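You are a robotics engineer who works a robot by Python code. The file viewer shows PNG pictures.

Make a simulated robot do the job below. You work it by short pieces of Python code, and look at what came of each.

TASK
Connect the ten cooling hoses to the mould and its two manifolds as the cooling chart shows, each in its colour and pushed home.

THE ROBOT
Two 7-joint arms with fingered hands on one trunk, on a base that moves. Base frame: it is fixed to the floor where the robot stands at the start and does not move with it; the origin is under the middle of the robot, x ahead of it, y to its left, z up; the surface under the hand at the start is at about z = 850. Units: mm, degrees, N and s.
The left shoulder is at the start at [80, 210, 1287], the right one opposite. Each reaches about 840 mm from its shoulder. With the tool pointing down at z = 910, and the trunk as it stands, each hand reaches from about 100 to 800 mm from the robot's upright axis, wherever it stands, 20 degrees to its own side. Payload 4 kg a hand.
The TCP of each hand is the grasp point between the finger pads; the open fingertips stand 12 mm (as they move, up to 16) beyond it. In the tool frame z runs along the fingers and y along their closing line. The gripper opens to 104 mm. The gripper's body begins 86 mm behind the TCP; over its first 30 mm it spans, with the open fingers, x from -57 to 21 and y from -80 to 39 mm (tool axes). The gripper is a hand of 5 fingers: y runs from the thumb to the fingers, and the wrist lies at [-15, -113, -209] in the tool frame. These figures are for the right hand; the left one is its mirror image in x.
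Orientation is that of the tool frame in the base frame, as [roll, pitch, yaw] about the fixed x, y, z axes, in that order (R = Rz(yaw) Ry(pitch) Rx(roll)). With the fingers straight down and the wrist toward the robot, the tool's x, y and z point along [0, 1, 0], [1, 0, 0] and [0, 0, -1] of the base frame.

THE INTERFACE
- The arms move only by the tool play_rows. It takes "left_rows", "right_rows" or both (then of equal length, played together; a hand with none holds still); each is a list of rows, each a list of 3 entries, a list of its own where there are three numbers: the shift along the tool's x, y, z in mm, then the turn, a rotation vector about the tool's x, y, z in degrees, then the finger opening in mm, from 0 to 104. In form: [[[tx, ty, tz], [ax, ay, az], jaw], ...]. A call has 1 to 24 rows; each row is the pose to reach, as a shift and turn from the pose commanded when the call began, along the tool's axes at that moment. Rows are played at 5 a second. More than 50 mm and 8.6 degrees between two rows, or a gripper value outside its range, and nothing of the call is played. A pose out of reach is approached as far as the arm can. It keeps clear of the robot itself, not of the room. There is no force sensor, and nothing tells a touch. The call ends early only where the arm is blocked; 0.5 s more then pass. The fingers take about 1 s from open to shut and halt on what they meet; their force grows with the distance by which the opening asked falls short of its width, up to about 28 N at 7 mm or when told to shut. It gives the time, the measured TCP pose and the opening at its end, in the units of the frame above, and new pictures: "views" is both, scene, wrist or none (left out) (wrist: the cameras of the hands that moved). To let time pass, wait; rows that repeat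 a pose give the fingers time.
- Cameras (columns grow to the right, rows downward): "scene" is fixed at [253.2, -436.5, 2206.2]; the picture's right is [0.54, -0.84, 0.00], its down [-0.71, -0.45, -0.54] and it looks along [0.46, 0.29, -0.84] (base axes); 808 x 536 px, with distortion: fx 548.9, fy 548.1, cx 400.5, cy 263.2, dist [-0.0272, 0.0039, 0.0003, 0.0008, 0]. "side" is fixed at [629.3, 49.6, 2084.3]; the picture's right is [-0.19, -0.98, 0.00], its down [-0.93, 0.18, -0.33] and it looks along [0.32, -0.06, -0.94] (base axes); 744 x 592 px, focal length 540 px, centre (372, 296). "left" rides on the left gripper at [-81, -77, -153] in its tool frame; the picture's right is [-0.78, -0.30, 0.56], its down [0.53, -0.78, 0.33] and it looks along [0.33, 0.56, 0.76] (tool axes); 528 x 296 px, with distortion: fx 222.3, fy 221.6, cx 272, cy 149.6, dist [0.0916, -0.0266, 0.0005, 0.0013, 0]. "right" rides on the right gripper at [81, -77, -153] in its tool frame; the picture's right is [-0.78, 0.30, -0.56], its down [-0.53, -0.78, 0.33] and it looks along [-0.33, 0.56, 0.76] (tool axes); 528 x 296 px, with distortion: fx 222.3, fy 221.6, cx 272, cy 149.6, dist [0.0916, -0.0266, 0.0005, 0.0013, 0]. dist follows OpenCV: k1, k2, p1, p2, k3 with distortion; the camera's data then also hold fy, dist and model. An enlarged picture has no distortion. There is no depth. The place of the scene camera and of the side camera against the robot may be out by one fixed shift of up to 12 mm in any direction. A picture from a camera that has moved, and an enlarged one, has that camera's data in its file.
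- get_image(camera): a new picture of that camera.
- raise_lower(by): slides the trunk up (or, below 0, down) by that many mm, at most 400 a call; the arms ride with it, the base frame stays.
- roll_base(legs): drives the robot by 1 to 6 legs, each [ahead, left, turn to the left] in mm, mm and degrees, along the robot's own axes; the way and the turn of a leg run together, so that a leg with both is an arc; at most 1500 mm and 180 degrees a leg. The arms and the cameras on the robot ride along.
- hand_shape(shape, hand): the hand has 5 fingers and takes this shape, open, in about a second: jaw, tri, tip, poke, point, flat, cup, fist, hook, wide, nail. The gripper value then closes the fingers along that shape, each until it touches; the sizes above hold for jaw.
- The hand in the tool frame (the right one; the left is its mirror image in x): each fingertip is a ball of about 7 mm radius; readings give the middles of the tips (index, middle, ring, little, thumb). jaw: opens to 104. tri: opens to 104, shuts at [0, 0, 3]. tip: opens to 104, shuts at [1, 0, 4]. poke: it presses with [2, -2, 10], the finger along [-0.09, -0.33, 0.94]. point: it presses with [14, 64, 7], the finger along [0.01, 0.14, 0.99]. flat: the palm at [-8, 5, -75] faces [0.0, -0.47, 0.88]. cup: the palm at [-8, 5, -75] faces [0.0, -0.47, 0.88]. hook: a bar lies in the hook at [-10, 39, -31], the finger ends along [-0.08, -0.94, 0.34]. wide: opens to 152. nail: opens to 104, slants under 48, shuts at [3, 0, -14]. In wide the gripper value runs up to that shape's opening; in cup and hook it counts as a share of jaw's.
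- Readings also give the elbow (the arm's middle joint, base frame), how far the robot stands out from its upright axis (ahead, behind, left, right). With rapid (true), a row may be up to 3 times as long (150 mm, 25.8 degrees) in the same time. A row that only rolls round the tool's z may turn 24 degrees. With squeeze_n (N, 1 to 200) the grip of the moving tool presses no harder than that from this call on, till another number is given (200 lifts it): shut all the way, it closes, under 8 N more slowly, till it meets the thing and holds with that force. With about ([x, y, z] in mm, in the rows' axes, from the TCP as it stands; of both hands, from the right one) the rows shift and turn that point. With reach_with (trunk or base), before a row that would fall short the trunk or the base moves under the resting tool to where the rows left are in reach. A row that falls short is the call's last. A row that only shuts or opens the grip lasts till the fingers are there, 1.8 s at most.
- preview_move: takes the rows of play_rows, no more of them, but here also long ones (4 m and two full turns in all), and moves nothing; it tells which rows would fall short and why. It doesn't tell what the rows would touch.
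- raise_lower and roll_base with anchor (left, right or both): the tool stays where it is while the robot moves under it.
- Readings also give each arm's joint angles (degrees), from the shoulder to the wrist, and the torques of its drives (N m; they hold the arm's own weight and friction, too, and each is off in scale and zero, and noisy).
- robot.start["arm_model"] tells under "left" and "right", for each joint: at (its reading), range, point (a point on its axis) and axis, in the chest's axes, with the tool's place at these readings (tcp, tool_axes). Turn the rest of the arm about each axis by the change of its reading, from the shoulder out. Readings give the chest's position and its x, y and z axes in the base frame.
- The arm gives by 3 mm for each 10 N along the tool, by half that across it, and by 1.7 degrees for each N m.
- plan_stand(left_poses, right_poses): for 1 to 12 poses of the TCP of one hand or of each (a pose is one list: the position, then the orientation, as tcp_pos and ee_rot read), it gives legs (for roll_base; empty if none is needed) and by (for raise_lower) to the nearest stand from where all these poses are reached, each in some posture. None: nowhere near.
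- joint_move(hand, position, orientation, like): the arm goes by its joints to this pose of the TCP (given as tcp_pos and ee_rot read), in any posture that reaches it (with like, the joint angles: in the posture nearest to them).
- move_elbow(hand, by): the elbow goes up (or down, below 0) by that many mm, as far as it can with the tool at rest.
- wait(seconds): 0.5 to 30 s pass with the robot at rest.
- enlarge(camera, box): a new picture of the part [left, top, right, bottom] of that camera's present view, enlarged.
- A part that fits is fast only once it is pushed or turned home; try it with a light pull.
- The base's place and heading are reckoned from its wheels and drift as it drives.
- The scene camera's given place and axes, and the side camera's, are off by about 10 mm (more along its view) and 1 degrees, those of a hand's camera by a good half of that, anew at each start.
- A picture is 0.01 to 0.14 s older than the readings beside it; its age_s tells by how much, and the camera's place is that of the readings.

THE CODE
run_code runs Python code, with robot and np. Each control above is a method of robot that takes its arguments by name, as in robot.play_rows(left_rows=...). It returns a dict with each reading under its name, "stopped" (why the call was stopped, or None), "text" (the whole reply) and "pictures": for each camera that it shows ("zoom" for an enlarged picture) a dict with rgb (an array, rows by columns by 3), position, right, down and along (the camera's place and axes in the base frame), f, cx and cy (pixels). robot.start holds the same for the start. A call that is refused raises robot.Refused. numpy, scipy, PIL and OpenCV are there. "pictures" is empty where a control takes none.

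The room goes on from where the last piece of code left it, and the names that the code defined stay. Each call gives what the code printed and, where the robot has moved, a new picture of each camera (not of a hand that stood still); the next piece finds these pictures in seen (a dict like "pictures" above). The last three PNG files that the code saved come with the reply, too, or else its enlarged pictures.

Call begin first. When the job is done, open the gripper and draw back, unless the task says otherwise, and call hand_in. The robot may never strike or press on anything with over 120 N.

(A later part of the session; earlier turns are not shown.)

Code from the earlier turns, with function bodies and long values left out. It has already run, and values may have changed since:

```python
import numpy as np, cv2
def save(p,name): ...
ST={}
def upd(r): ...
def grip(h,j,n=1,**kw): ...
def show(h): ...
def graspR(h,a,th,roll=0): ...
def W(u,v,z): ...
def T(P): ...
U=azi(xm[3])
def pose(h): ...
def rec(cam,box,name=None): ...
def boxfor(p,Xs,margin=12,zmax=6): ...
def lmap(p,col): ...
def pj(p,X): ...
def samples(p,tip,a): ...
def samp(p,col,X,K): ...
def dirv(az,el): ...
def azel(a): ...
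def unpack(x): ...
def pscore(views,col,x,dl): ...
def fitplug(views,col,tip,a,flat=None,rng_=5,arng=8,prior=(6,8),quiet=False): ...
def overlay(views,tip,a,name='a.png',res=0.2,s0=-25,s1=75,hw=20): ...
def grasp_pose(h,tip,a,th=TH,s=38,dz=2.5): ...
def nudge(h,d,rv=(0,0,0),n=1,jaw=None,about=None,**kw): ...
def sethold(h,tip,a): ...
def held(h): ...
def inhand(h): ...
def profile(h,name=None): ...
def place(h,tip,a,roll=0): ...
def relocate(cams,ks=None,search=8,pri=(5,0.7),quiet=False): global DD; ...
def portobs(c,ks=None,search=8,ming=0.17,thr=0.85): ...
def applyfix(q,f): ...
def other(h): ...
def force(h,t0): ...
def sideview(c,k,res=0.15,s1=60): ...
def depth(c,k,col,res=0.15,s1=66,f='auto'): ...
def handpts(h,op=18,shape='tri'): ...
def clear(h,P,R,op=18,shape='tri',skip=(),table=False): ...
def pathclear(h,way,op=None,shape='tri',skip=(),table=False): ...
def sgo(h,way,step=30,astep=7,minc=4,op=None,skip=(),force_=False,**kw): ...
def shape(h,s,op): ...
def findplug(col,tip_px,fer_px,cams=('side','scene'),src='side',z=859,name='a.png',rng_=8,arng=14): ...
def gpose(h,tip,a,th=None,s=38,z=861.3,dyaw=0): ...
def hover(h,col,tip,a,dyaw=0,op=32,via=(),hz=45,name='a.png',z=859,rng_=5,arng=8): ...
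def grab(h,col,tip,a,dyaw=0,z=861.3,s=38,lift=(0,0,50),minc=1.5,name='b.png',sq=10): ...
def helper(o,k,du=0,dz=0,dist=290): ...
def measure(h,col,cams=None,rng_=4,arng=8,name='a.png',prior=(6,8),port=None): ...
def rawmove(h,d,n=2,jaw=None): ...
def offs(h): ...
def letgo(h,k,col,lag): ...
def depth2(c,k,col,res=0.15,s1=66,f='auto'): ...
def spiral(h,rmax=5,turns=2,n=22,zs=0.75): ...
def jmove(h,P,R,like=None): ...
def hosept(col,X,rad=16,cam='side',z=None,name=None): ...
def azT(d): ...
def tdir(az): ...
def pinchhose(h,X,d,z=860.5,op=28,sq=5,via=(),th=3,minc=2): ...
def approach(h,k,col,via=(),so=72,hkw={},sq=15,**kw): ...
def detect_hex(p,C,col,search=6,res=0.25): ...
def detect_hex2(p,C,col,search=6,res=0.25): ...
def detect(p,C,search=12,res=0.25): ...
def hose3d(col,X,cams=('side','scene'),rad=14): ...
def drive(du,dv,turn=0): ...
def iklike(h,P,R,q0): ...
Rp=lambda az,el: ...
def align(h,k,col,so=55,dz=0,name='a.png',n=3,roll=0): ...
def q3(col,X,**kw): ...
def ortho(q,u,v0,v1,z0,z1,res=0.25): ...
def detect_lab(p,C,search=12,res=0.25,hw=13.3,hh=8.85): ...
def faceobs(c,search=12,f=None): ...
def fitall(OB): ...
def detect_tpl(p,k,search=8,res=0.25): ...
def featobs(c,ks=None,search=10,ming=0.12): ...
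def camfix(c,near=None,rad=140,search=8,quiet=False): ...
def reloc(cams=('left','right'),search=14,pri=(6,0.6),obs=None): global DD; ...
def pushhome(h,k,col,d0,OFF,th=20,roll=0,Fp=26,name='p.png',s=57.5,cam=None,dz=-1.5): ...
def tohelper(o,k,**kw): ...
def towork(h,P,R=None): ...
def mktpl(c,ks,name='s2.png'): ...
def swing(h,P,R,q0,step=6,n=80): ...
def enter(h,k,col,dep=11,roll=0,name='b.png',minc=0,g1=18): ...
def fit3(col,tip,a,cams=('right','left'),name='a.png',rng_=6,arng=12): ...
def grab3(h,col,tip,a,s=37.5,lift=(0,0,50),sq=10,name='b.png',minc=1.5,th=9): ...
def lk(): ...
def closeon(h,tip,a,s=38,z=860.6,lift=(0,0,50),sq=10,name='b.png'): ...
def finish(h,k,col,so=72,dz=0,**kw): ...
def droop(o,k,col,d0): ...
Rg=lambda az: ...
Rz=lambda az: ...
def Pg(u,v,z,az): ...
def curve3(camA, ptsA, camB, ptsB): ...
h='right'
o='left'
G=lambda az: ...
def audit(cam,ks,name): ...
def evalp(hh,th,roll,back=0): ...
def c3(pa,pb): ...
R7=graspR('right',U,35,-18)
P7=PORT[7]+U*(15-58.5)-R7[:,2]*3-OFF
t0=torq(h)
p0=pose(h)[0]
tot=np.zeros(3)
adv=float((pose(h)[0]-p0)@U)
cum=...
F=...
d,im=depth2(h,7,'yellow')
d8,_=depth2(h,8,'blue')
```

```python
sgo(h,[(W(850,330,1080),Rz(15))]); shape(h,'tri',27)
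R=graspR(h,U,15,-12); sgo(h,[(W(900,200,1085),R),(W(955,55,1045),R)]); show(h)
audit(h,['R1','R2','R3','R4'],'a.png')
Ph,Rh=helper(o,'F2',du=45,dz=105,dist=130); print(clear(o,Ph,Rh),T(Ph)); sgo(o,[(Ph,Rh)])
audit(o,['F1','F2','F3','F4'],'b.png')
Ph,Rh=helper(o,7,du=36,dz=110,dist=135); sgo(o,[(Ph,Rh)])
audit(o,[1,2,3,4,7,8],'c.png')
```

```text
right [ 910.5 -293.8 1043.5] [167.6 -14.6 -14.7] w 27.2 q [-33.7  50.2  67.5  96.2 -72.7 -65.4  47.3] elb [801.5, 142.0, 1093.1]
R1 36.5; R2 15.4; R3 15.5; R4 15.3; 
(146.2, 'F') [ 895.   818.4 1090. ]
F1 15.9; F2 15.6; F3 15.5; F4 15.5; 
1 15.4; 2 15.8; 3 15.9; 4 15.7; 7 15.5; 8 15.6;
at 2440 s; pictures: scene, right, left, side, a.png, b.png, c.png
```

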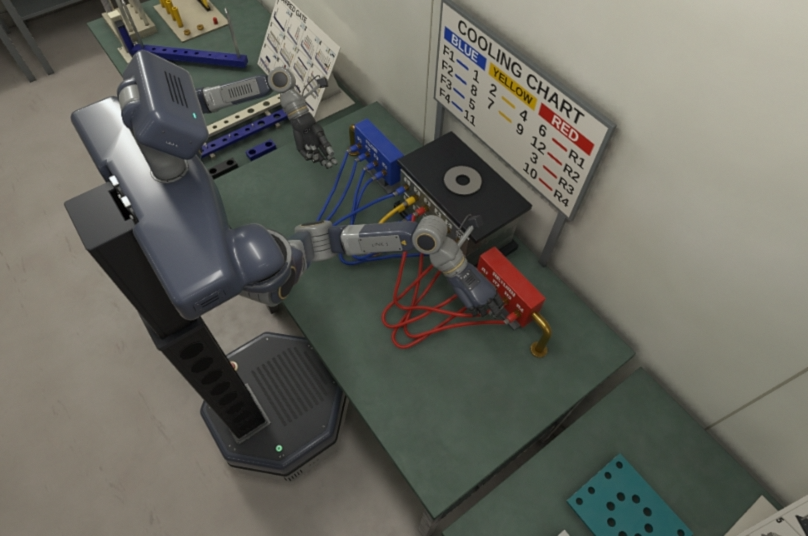

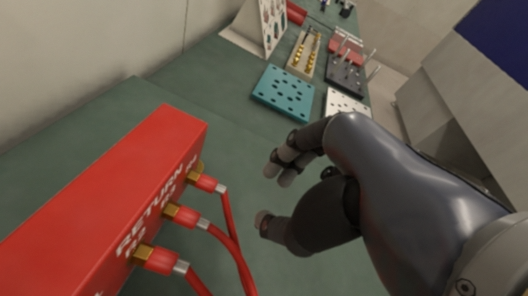

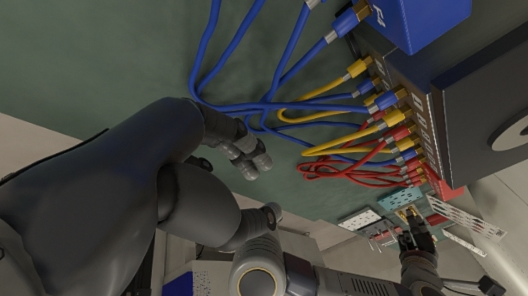

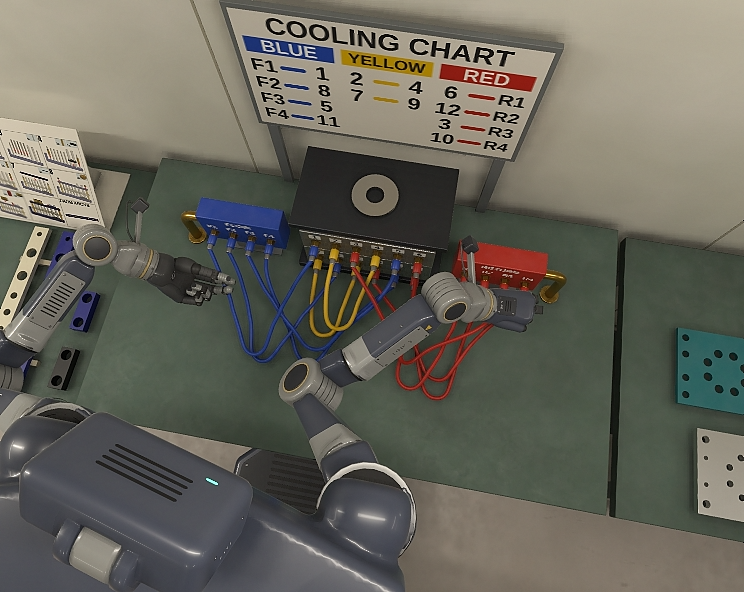

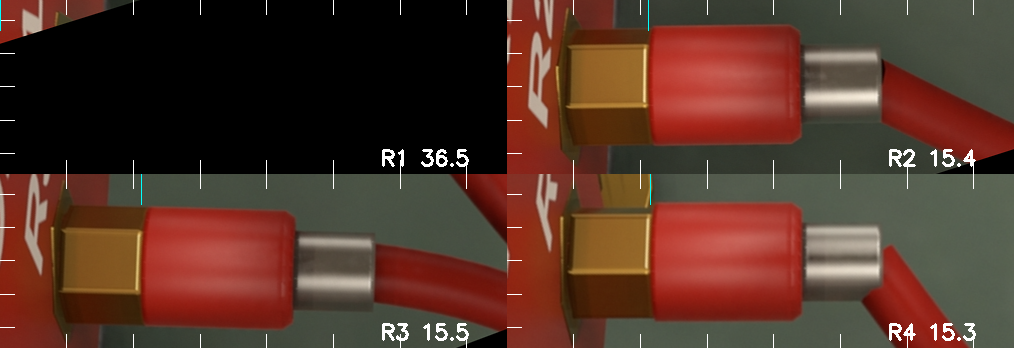

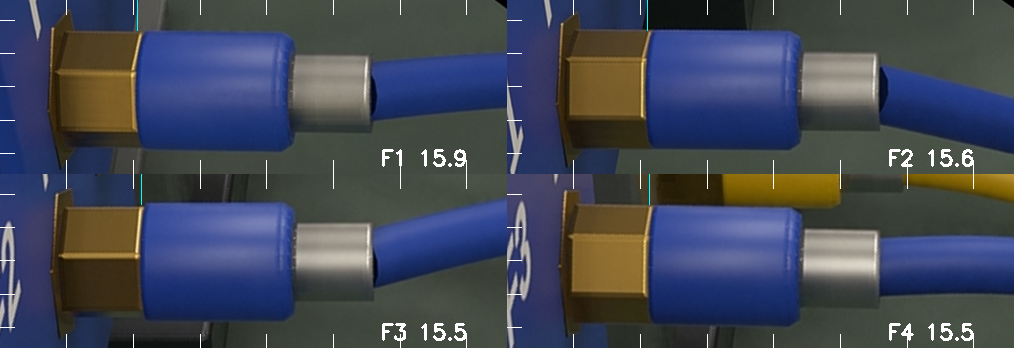

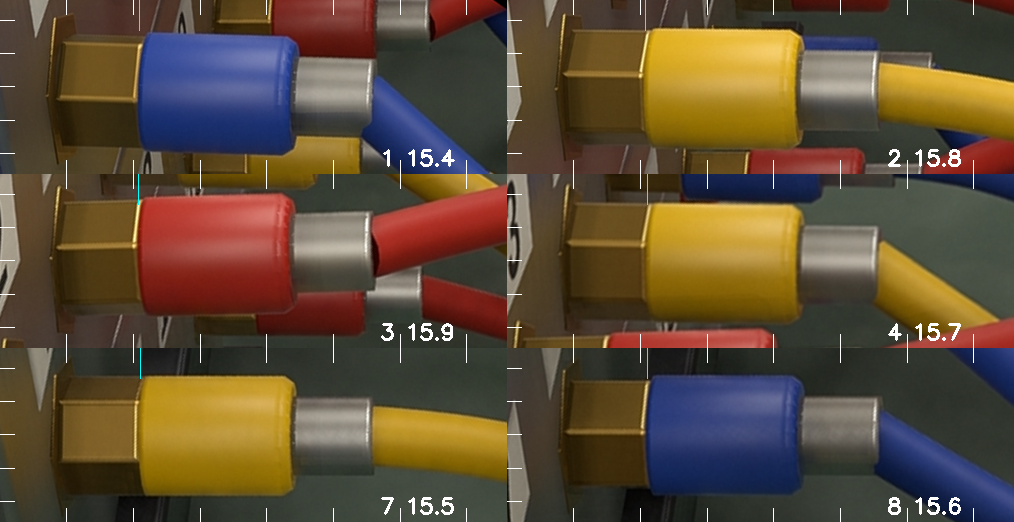

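```python
sgo(h,[(W(950,130,1075),R)]); audit(h,['R1','R2'],'a.png')
sgo(h,[(W(950,290,1085),R)]); audit(h,[5,6,10,11,12],'b.png')
sgo(h,[(W(820,230,1110),Rz(40))])
sgo(o,[(W(800,720,1130),None)])
shape(h,'jaw',80); shape(o,'jaw',80)
drive(-260,0); show(h); show(o)
rec('side',[170,0,620,420],'c.png')
```

```text
R1 15.6; R2 15.4; 
5 15.2; 6 15.8; 10 15.5; 11 15.1; 12 15.4; 
base [192.2 490.9   0. ] -19.0
right [ 606.    14.2 1107.5] [-179.7   -9.2   21.6] w 82.2 q [-61.4  56.5  66.7 137.3 -63.4 -94.4  -6. ] elb [514.3, 329.5, 1120.3]
left [ 763.8  478.  1128.8] [-95.1   0.1 161.3] w 79.8 q [ 93.2  68.4 -80.  104.7 118.5 -94.3 105.4] elb [539.3, 819.2, 1179.1]
at 2453 s; pictures: scene, right, left, side, a.png, b.png, c.png
```

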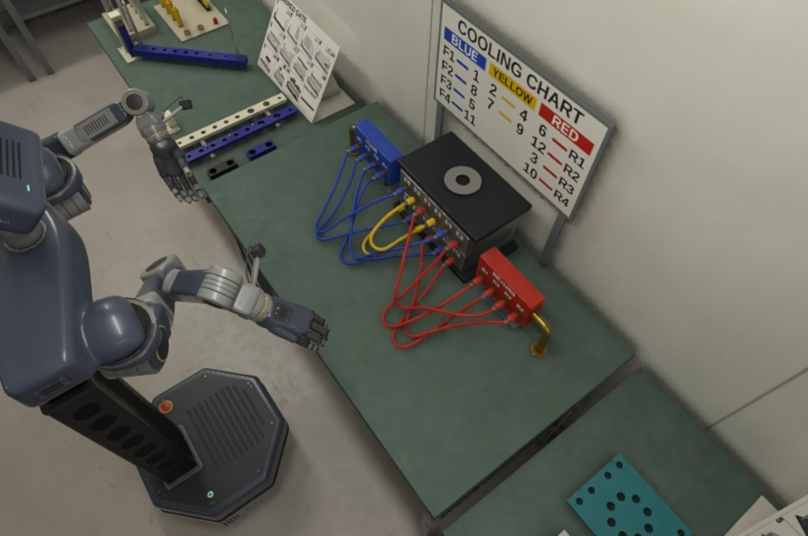

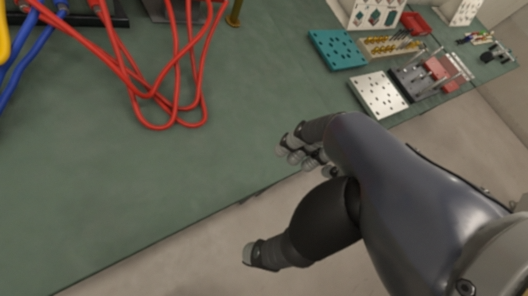

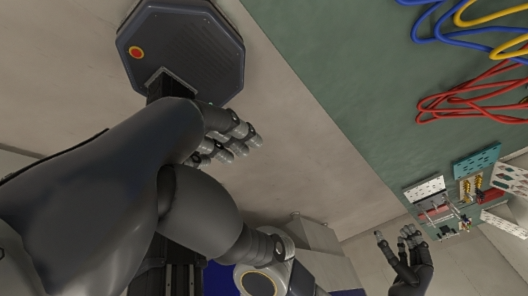

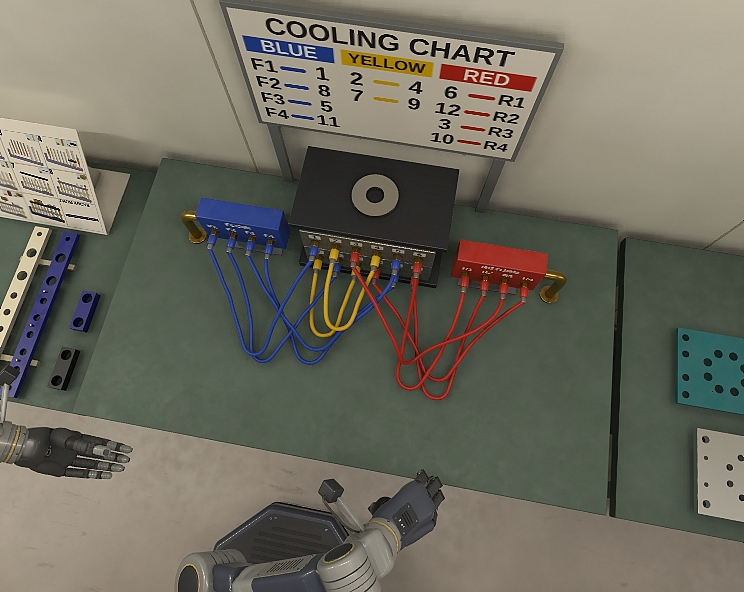

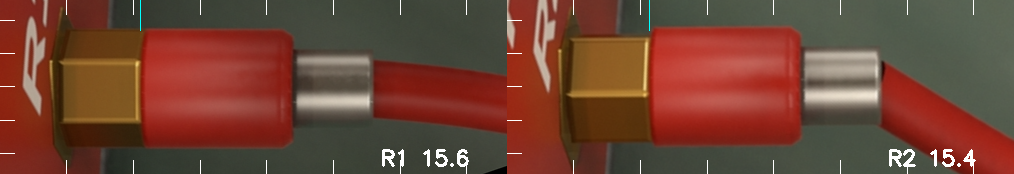

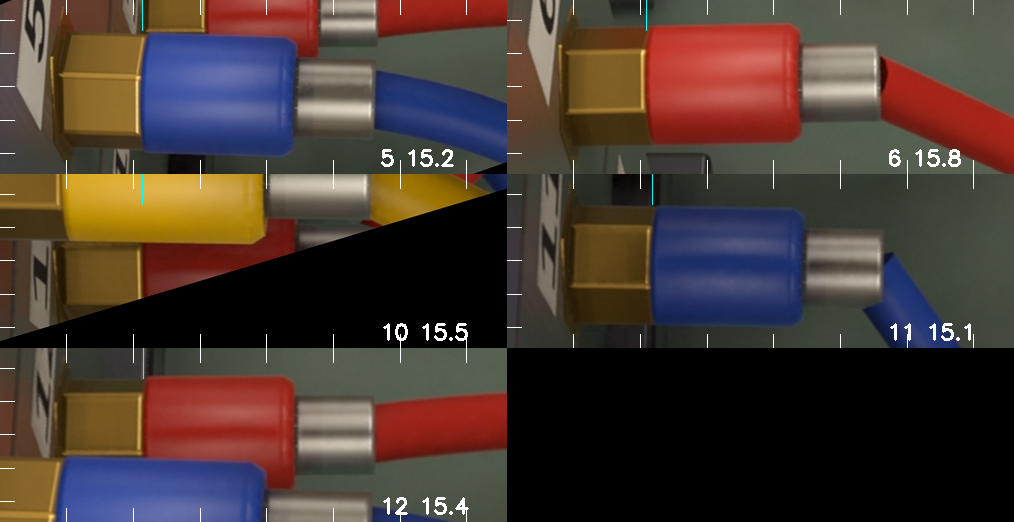

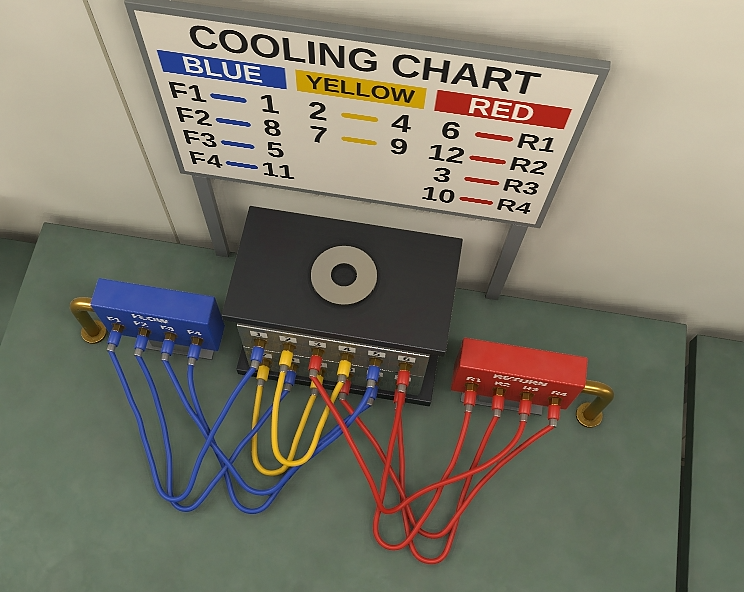

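```python
upd(robot.wait(seconds=5))
rec('side',[190,215,410,385],'a.png'); rec('side',[335,235,555,410],'b.png'); rec('scene',[300,125,560,365],'c.png')
```

```text
at 2458 s; pictures: scene, side, a.png, b.png, c.png
```

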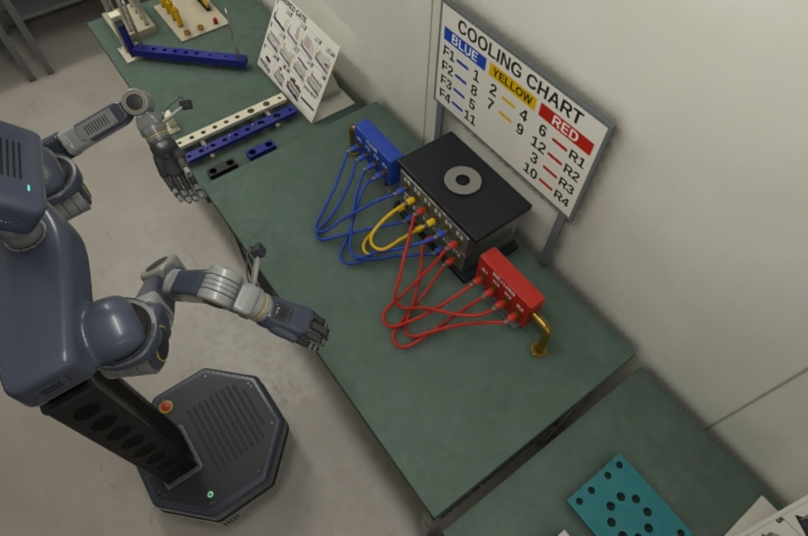

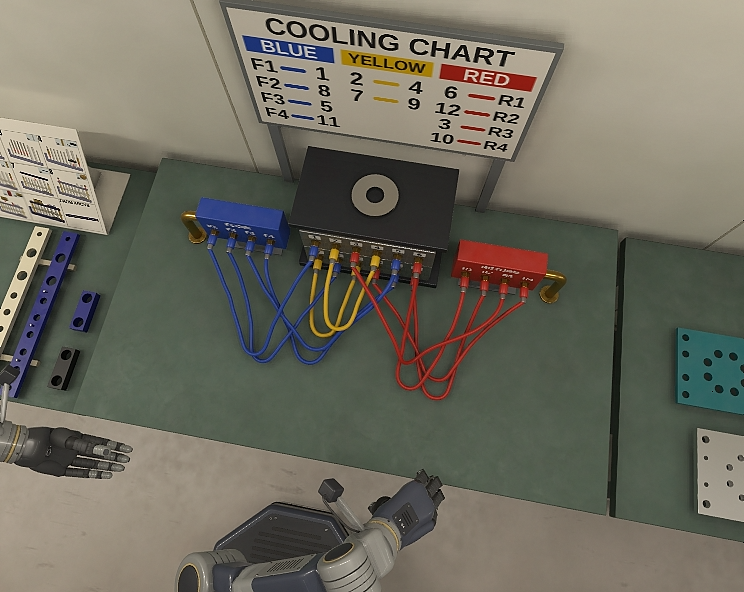

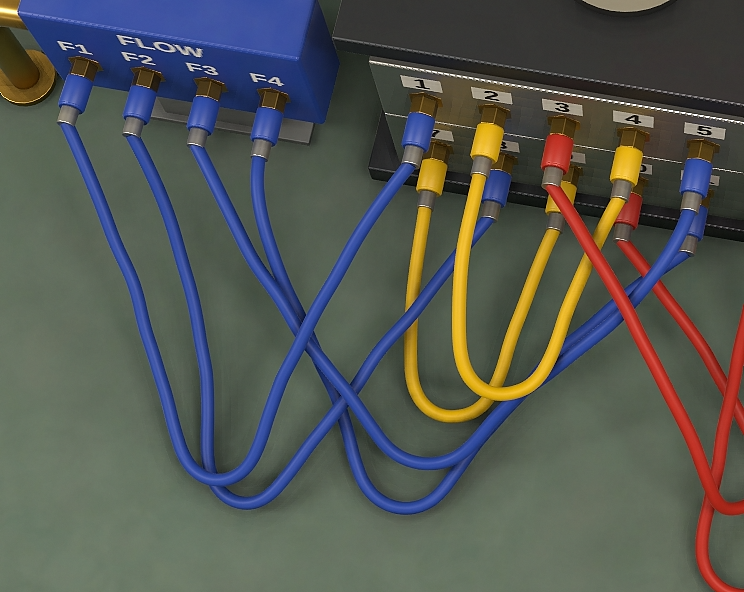

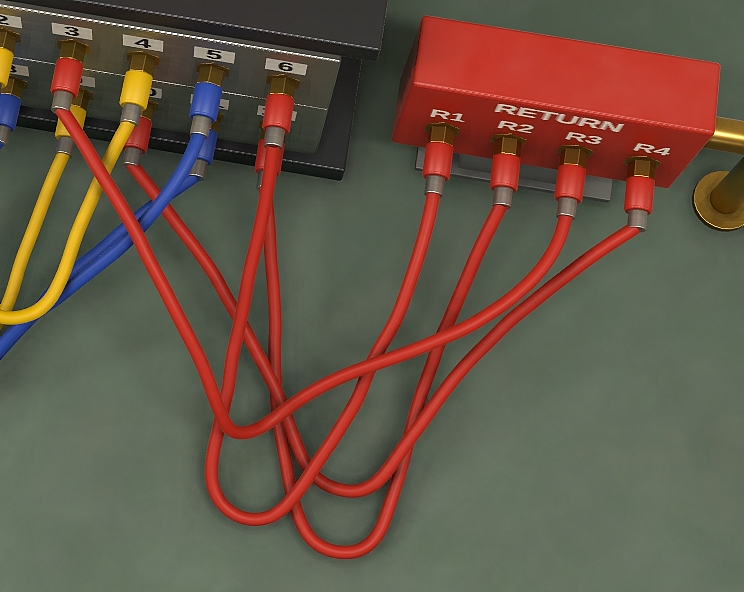

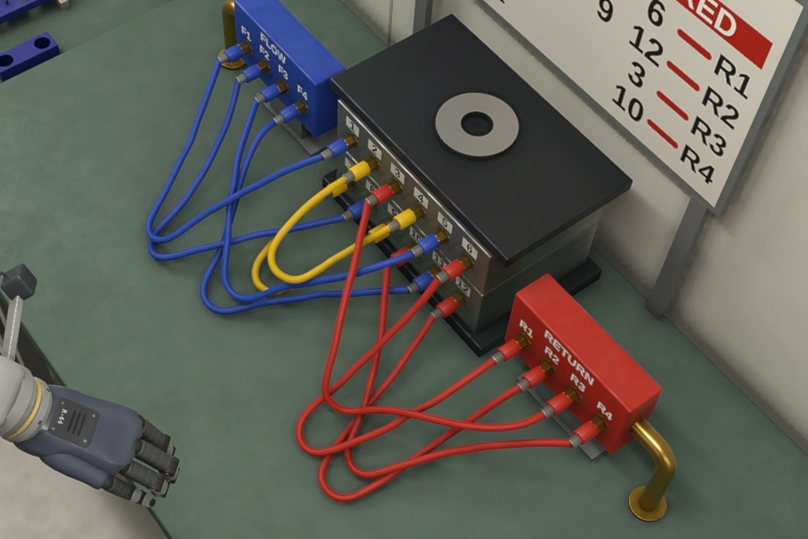

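Request:
hand_in()

```text
Handed in.
```

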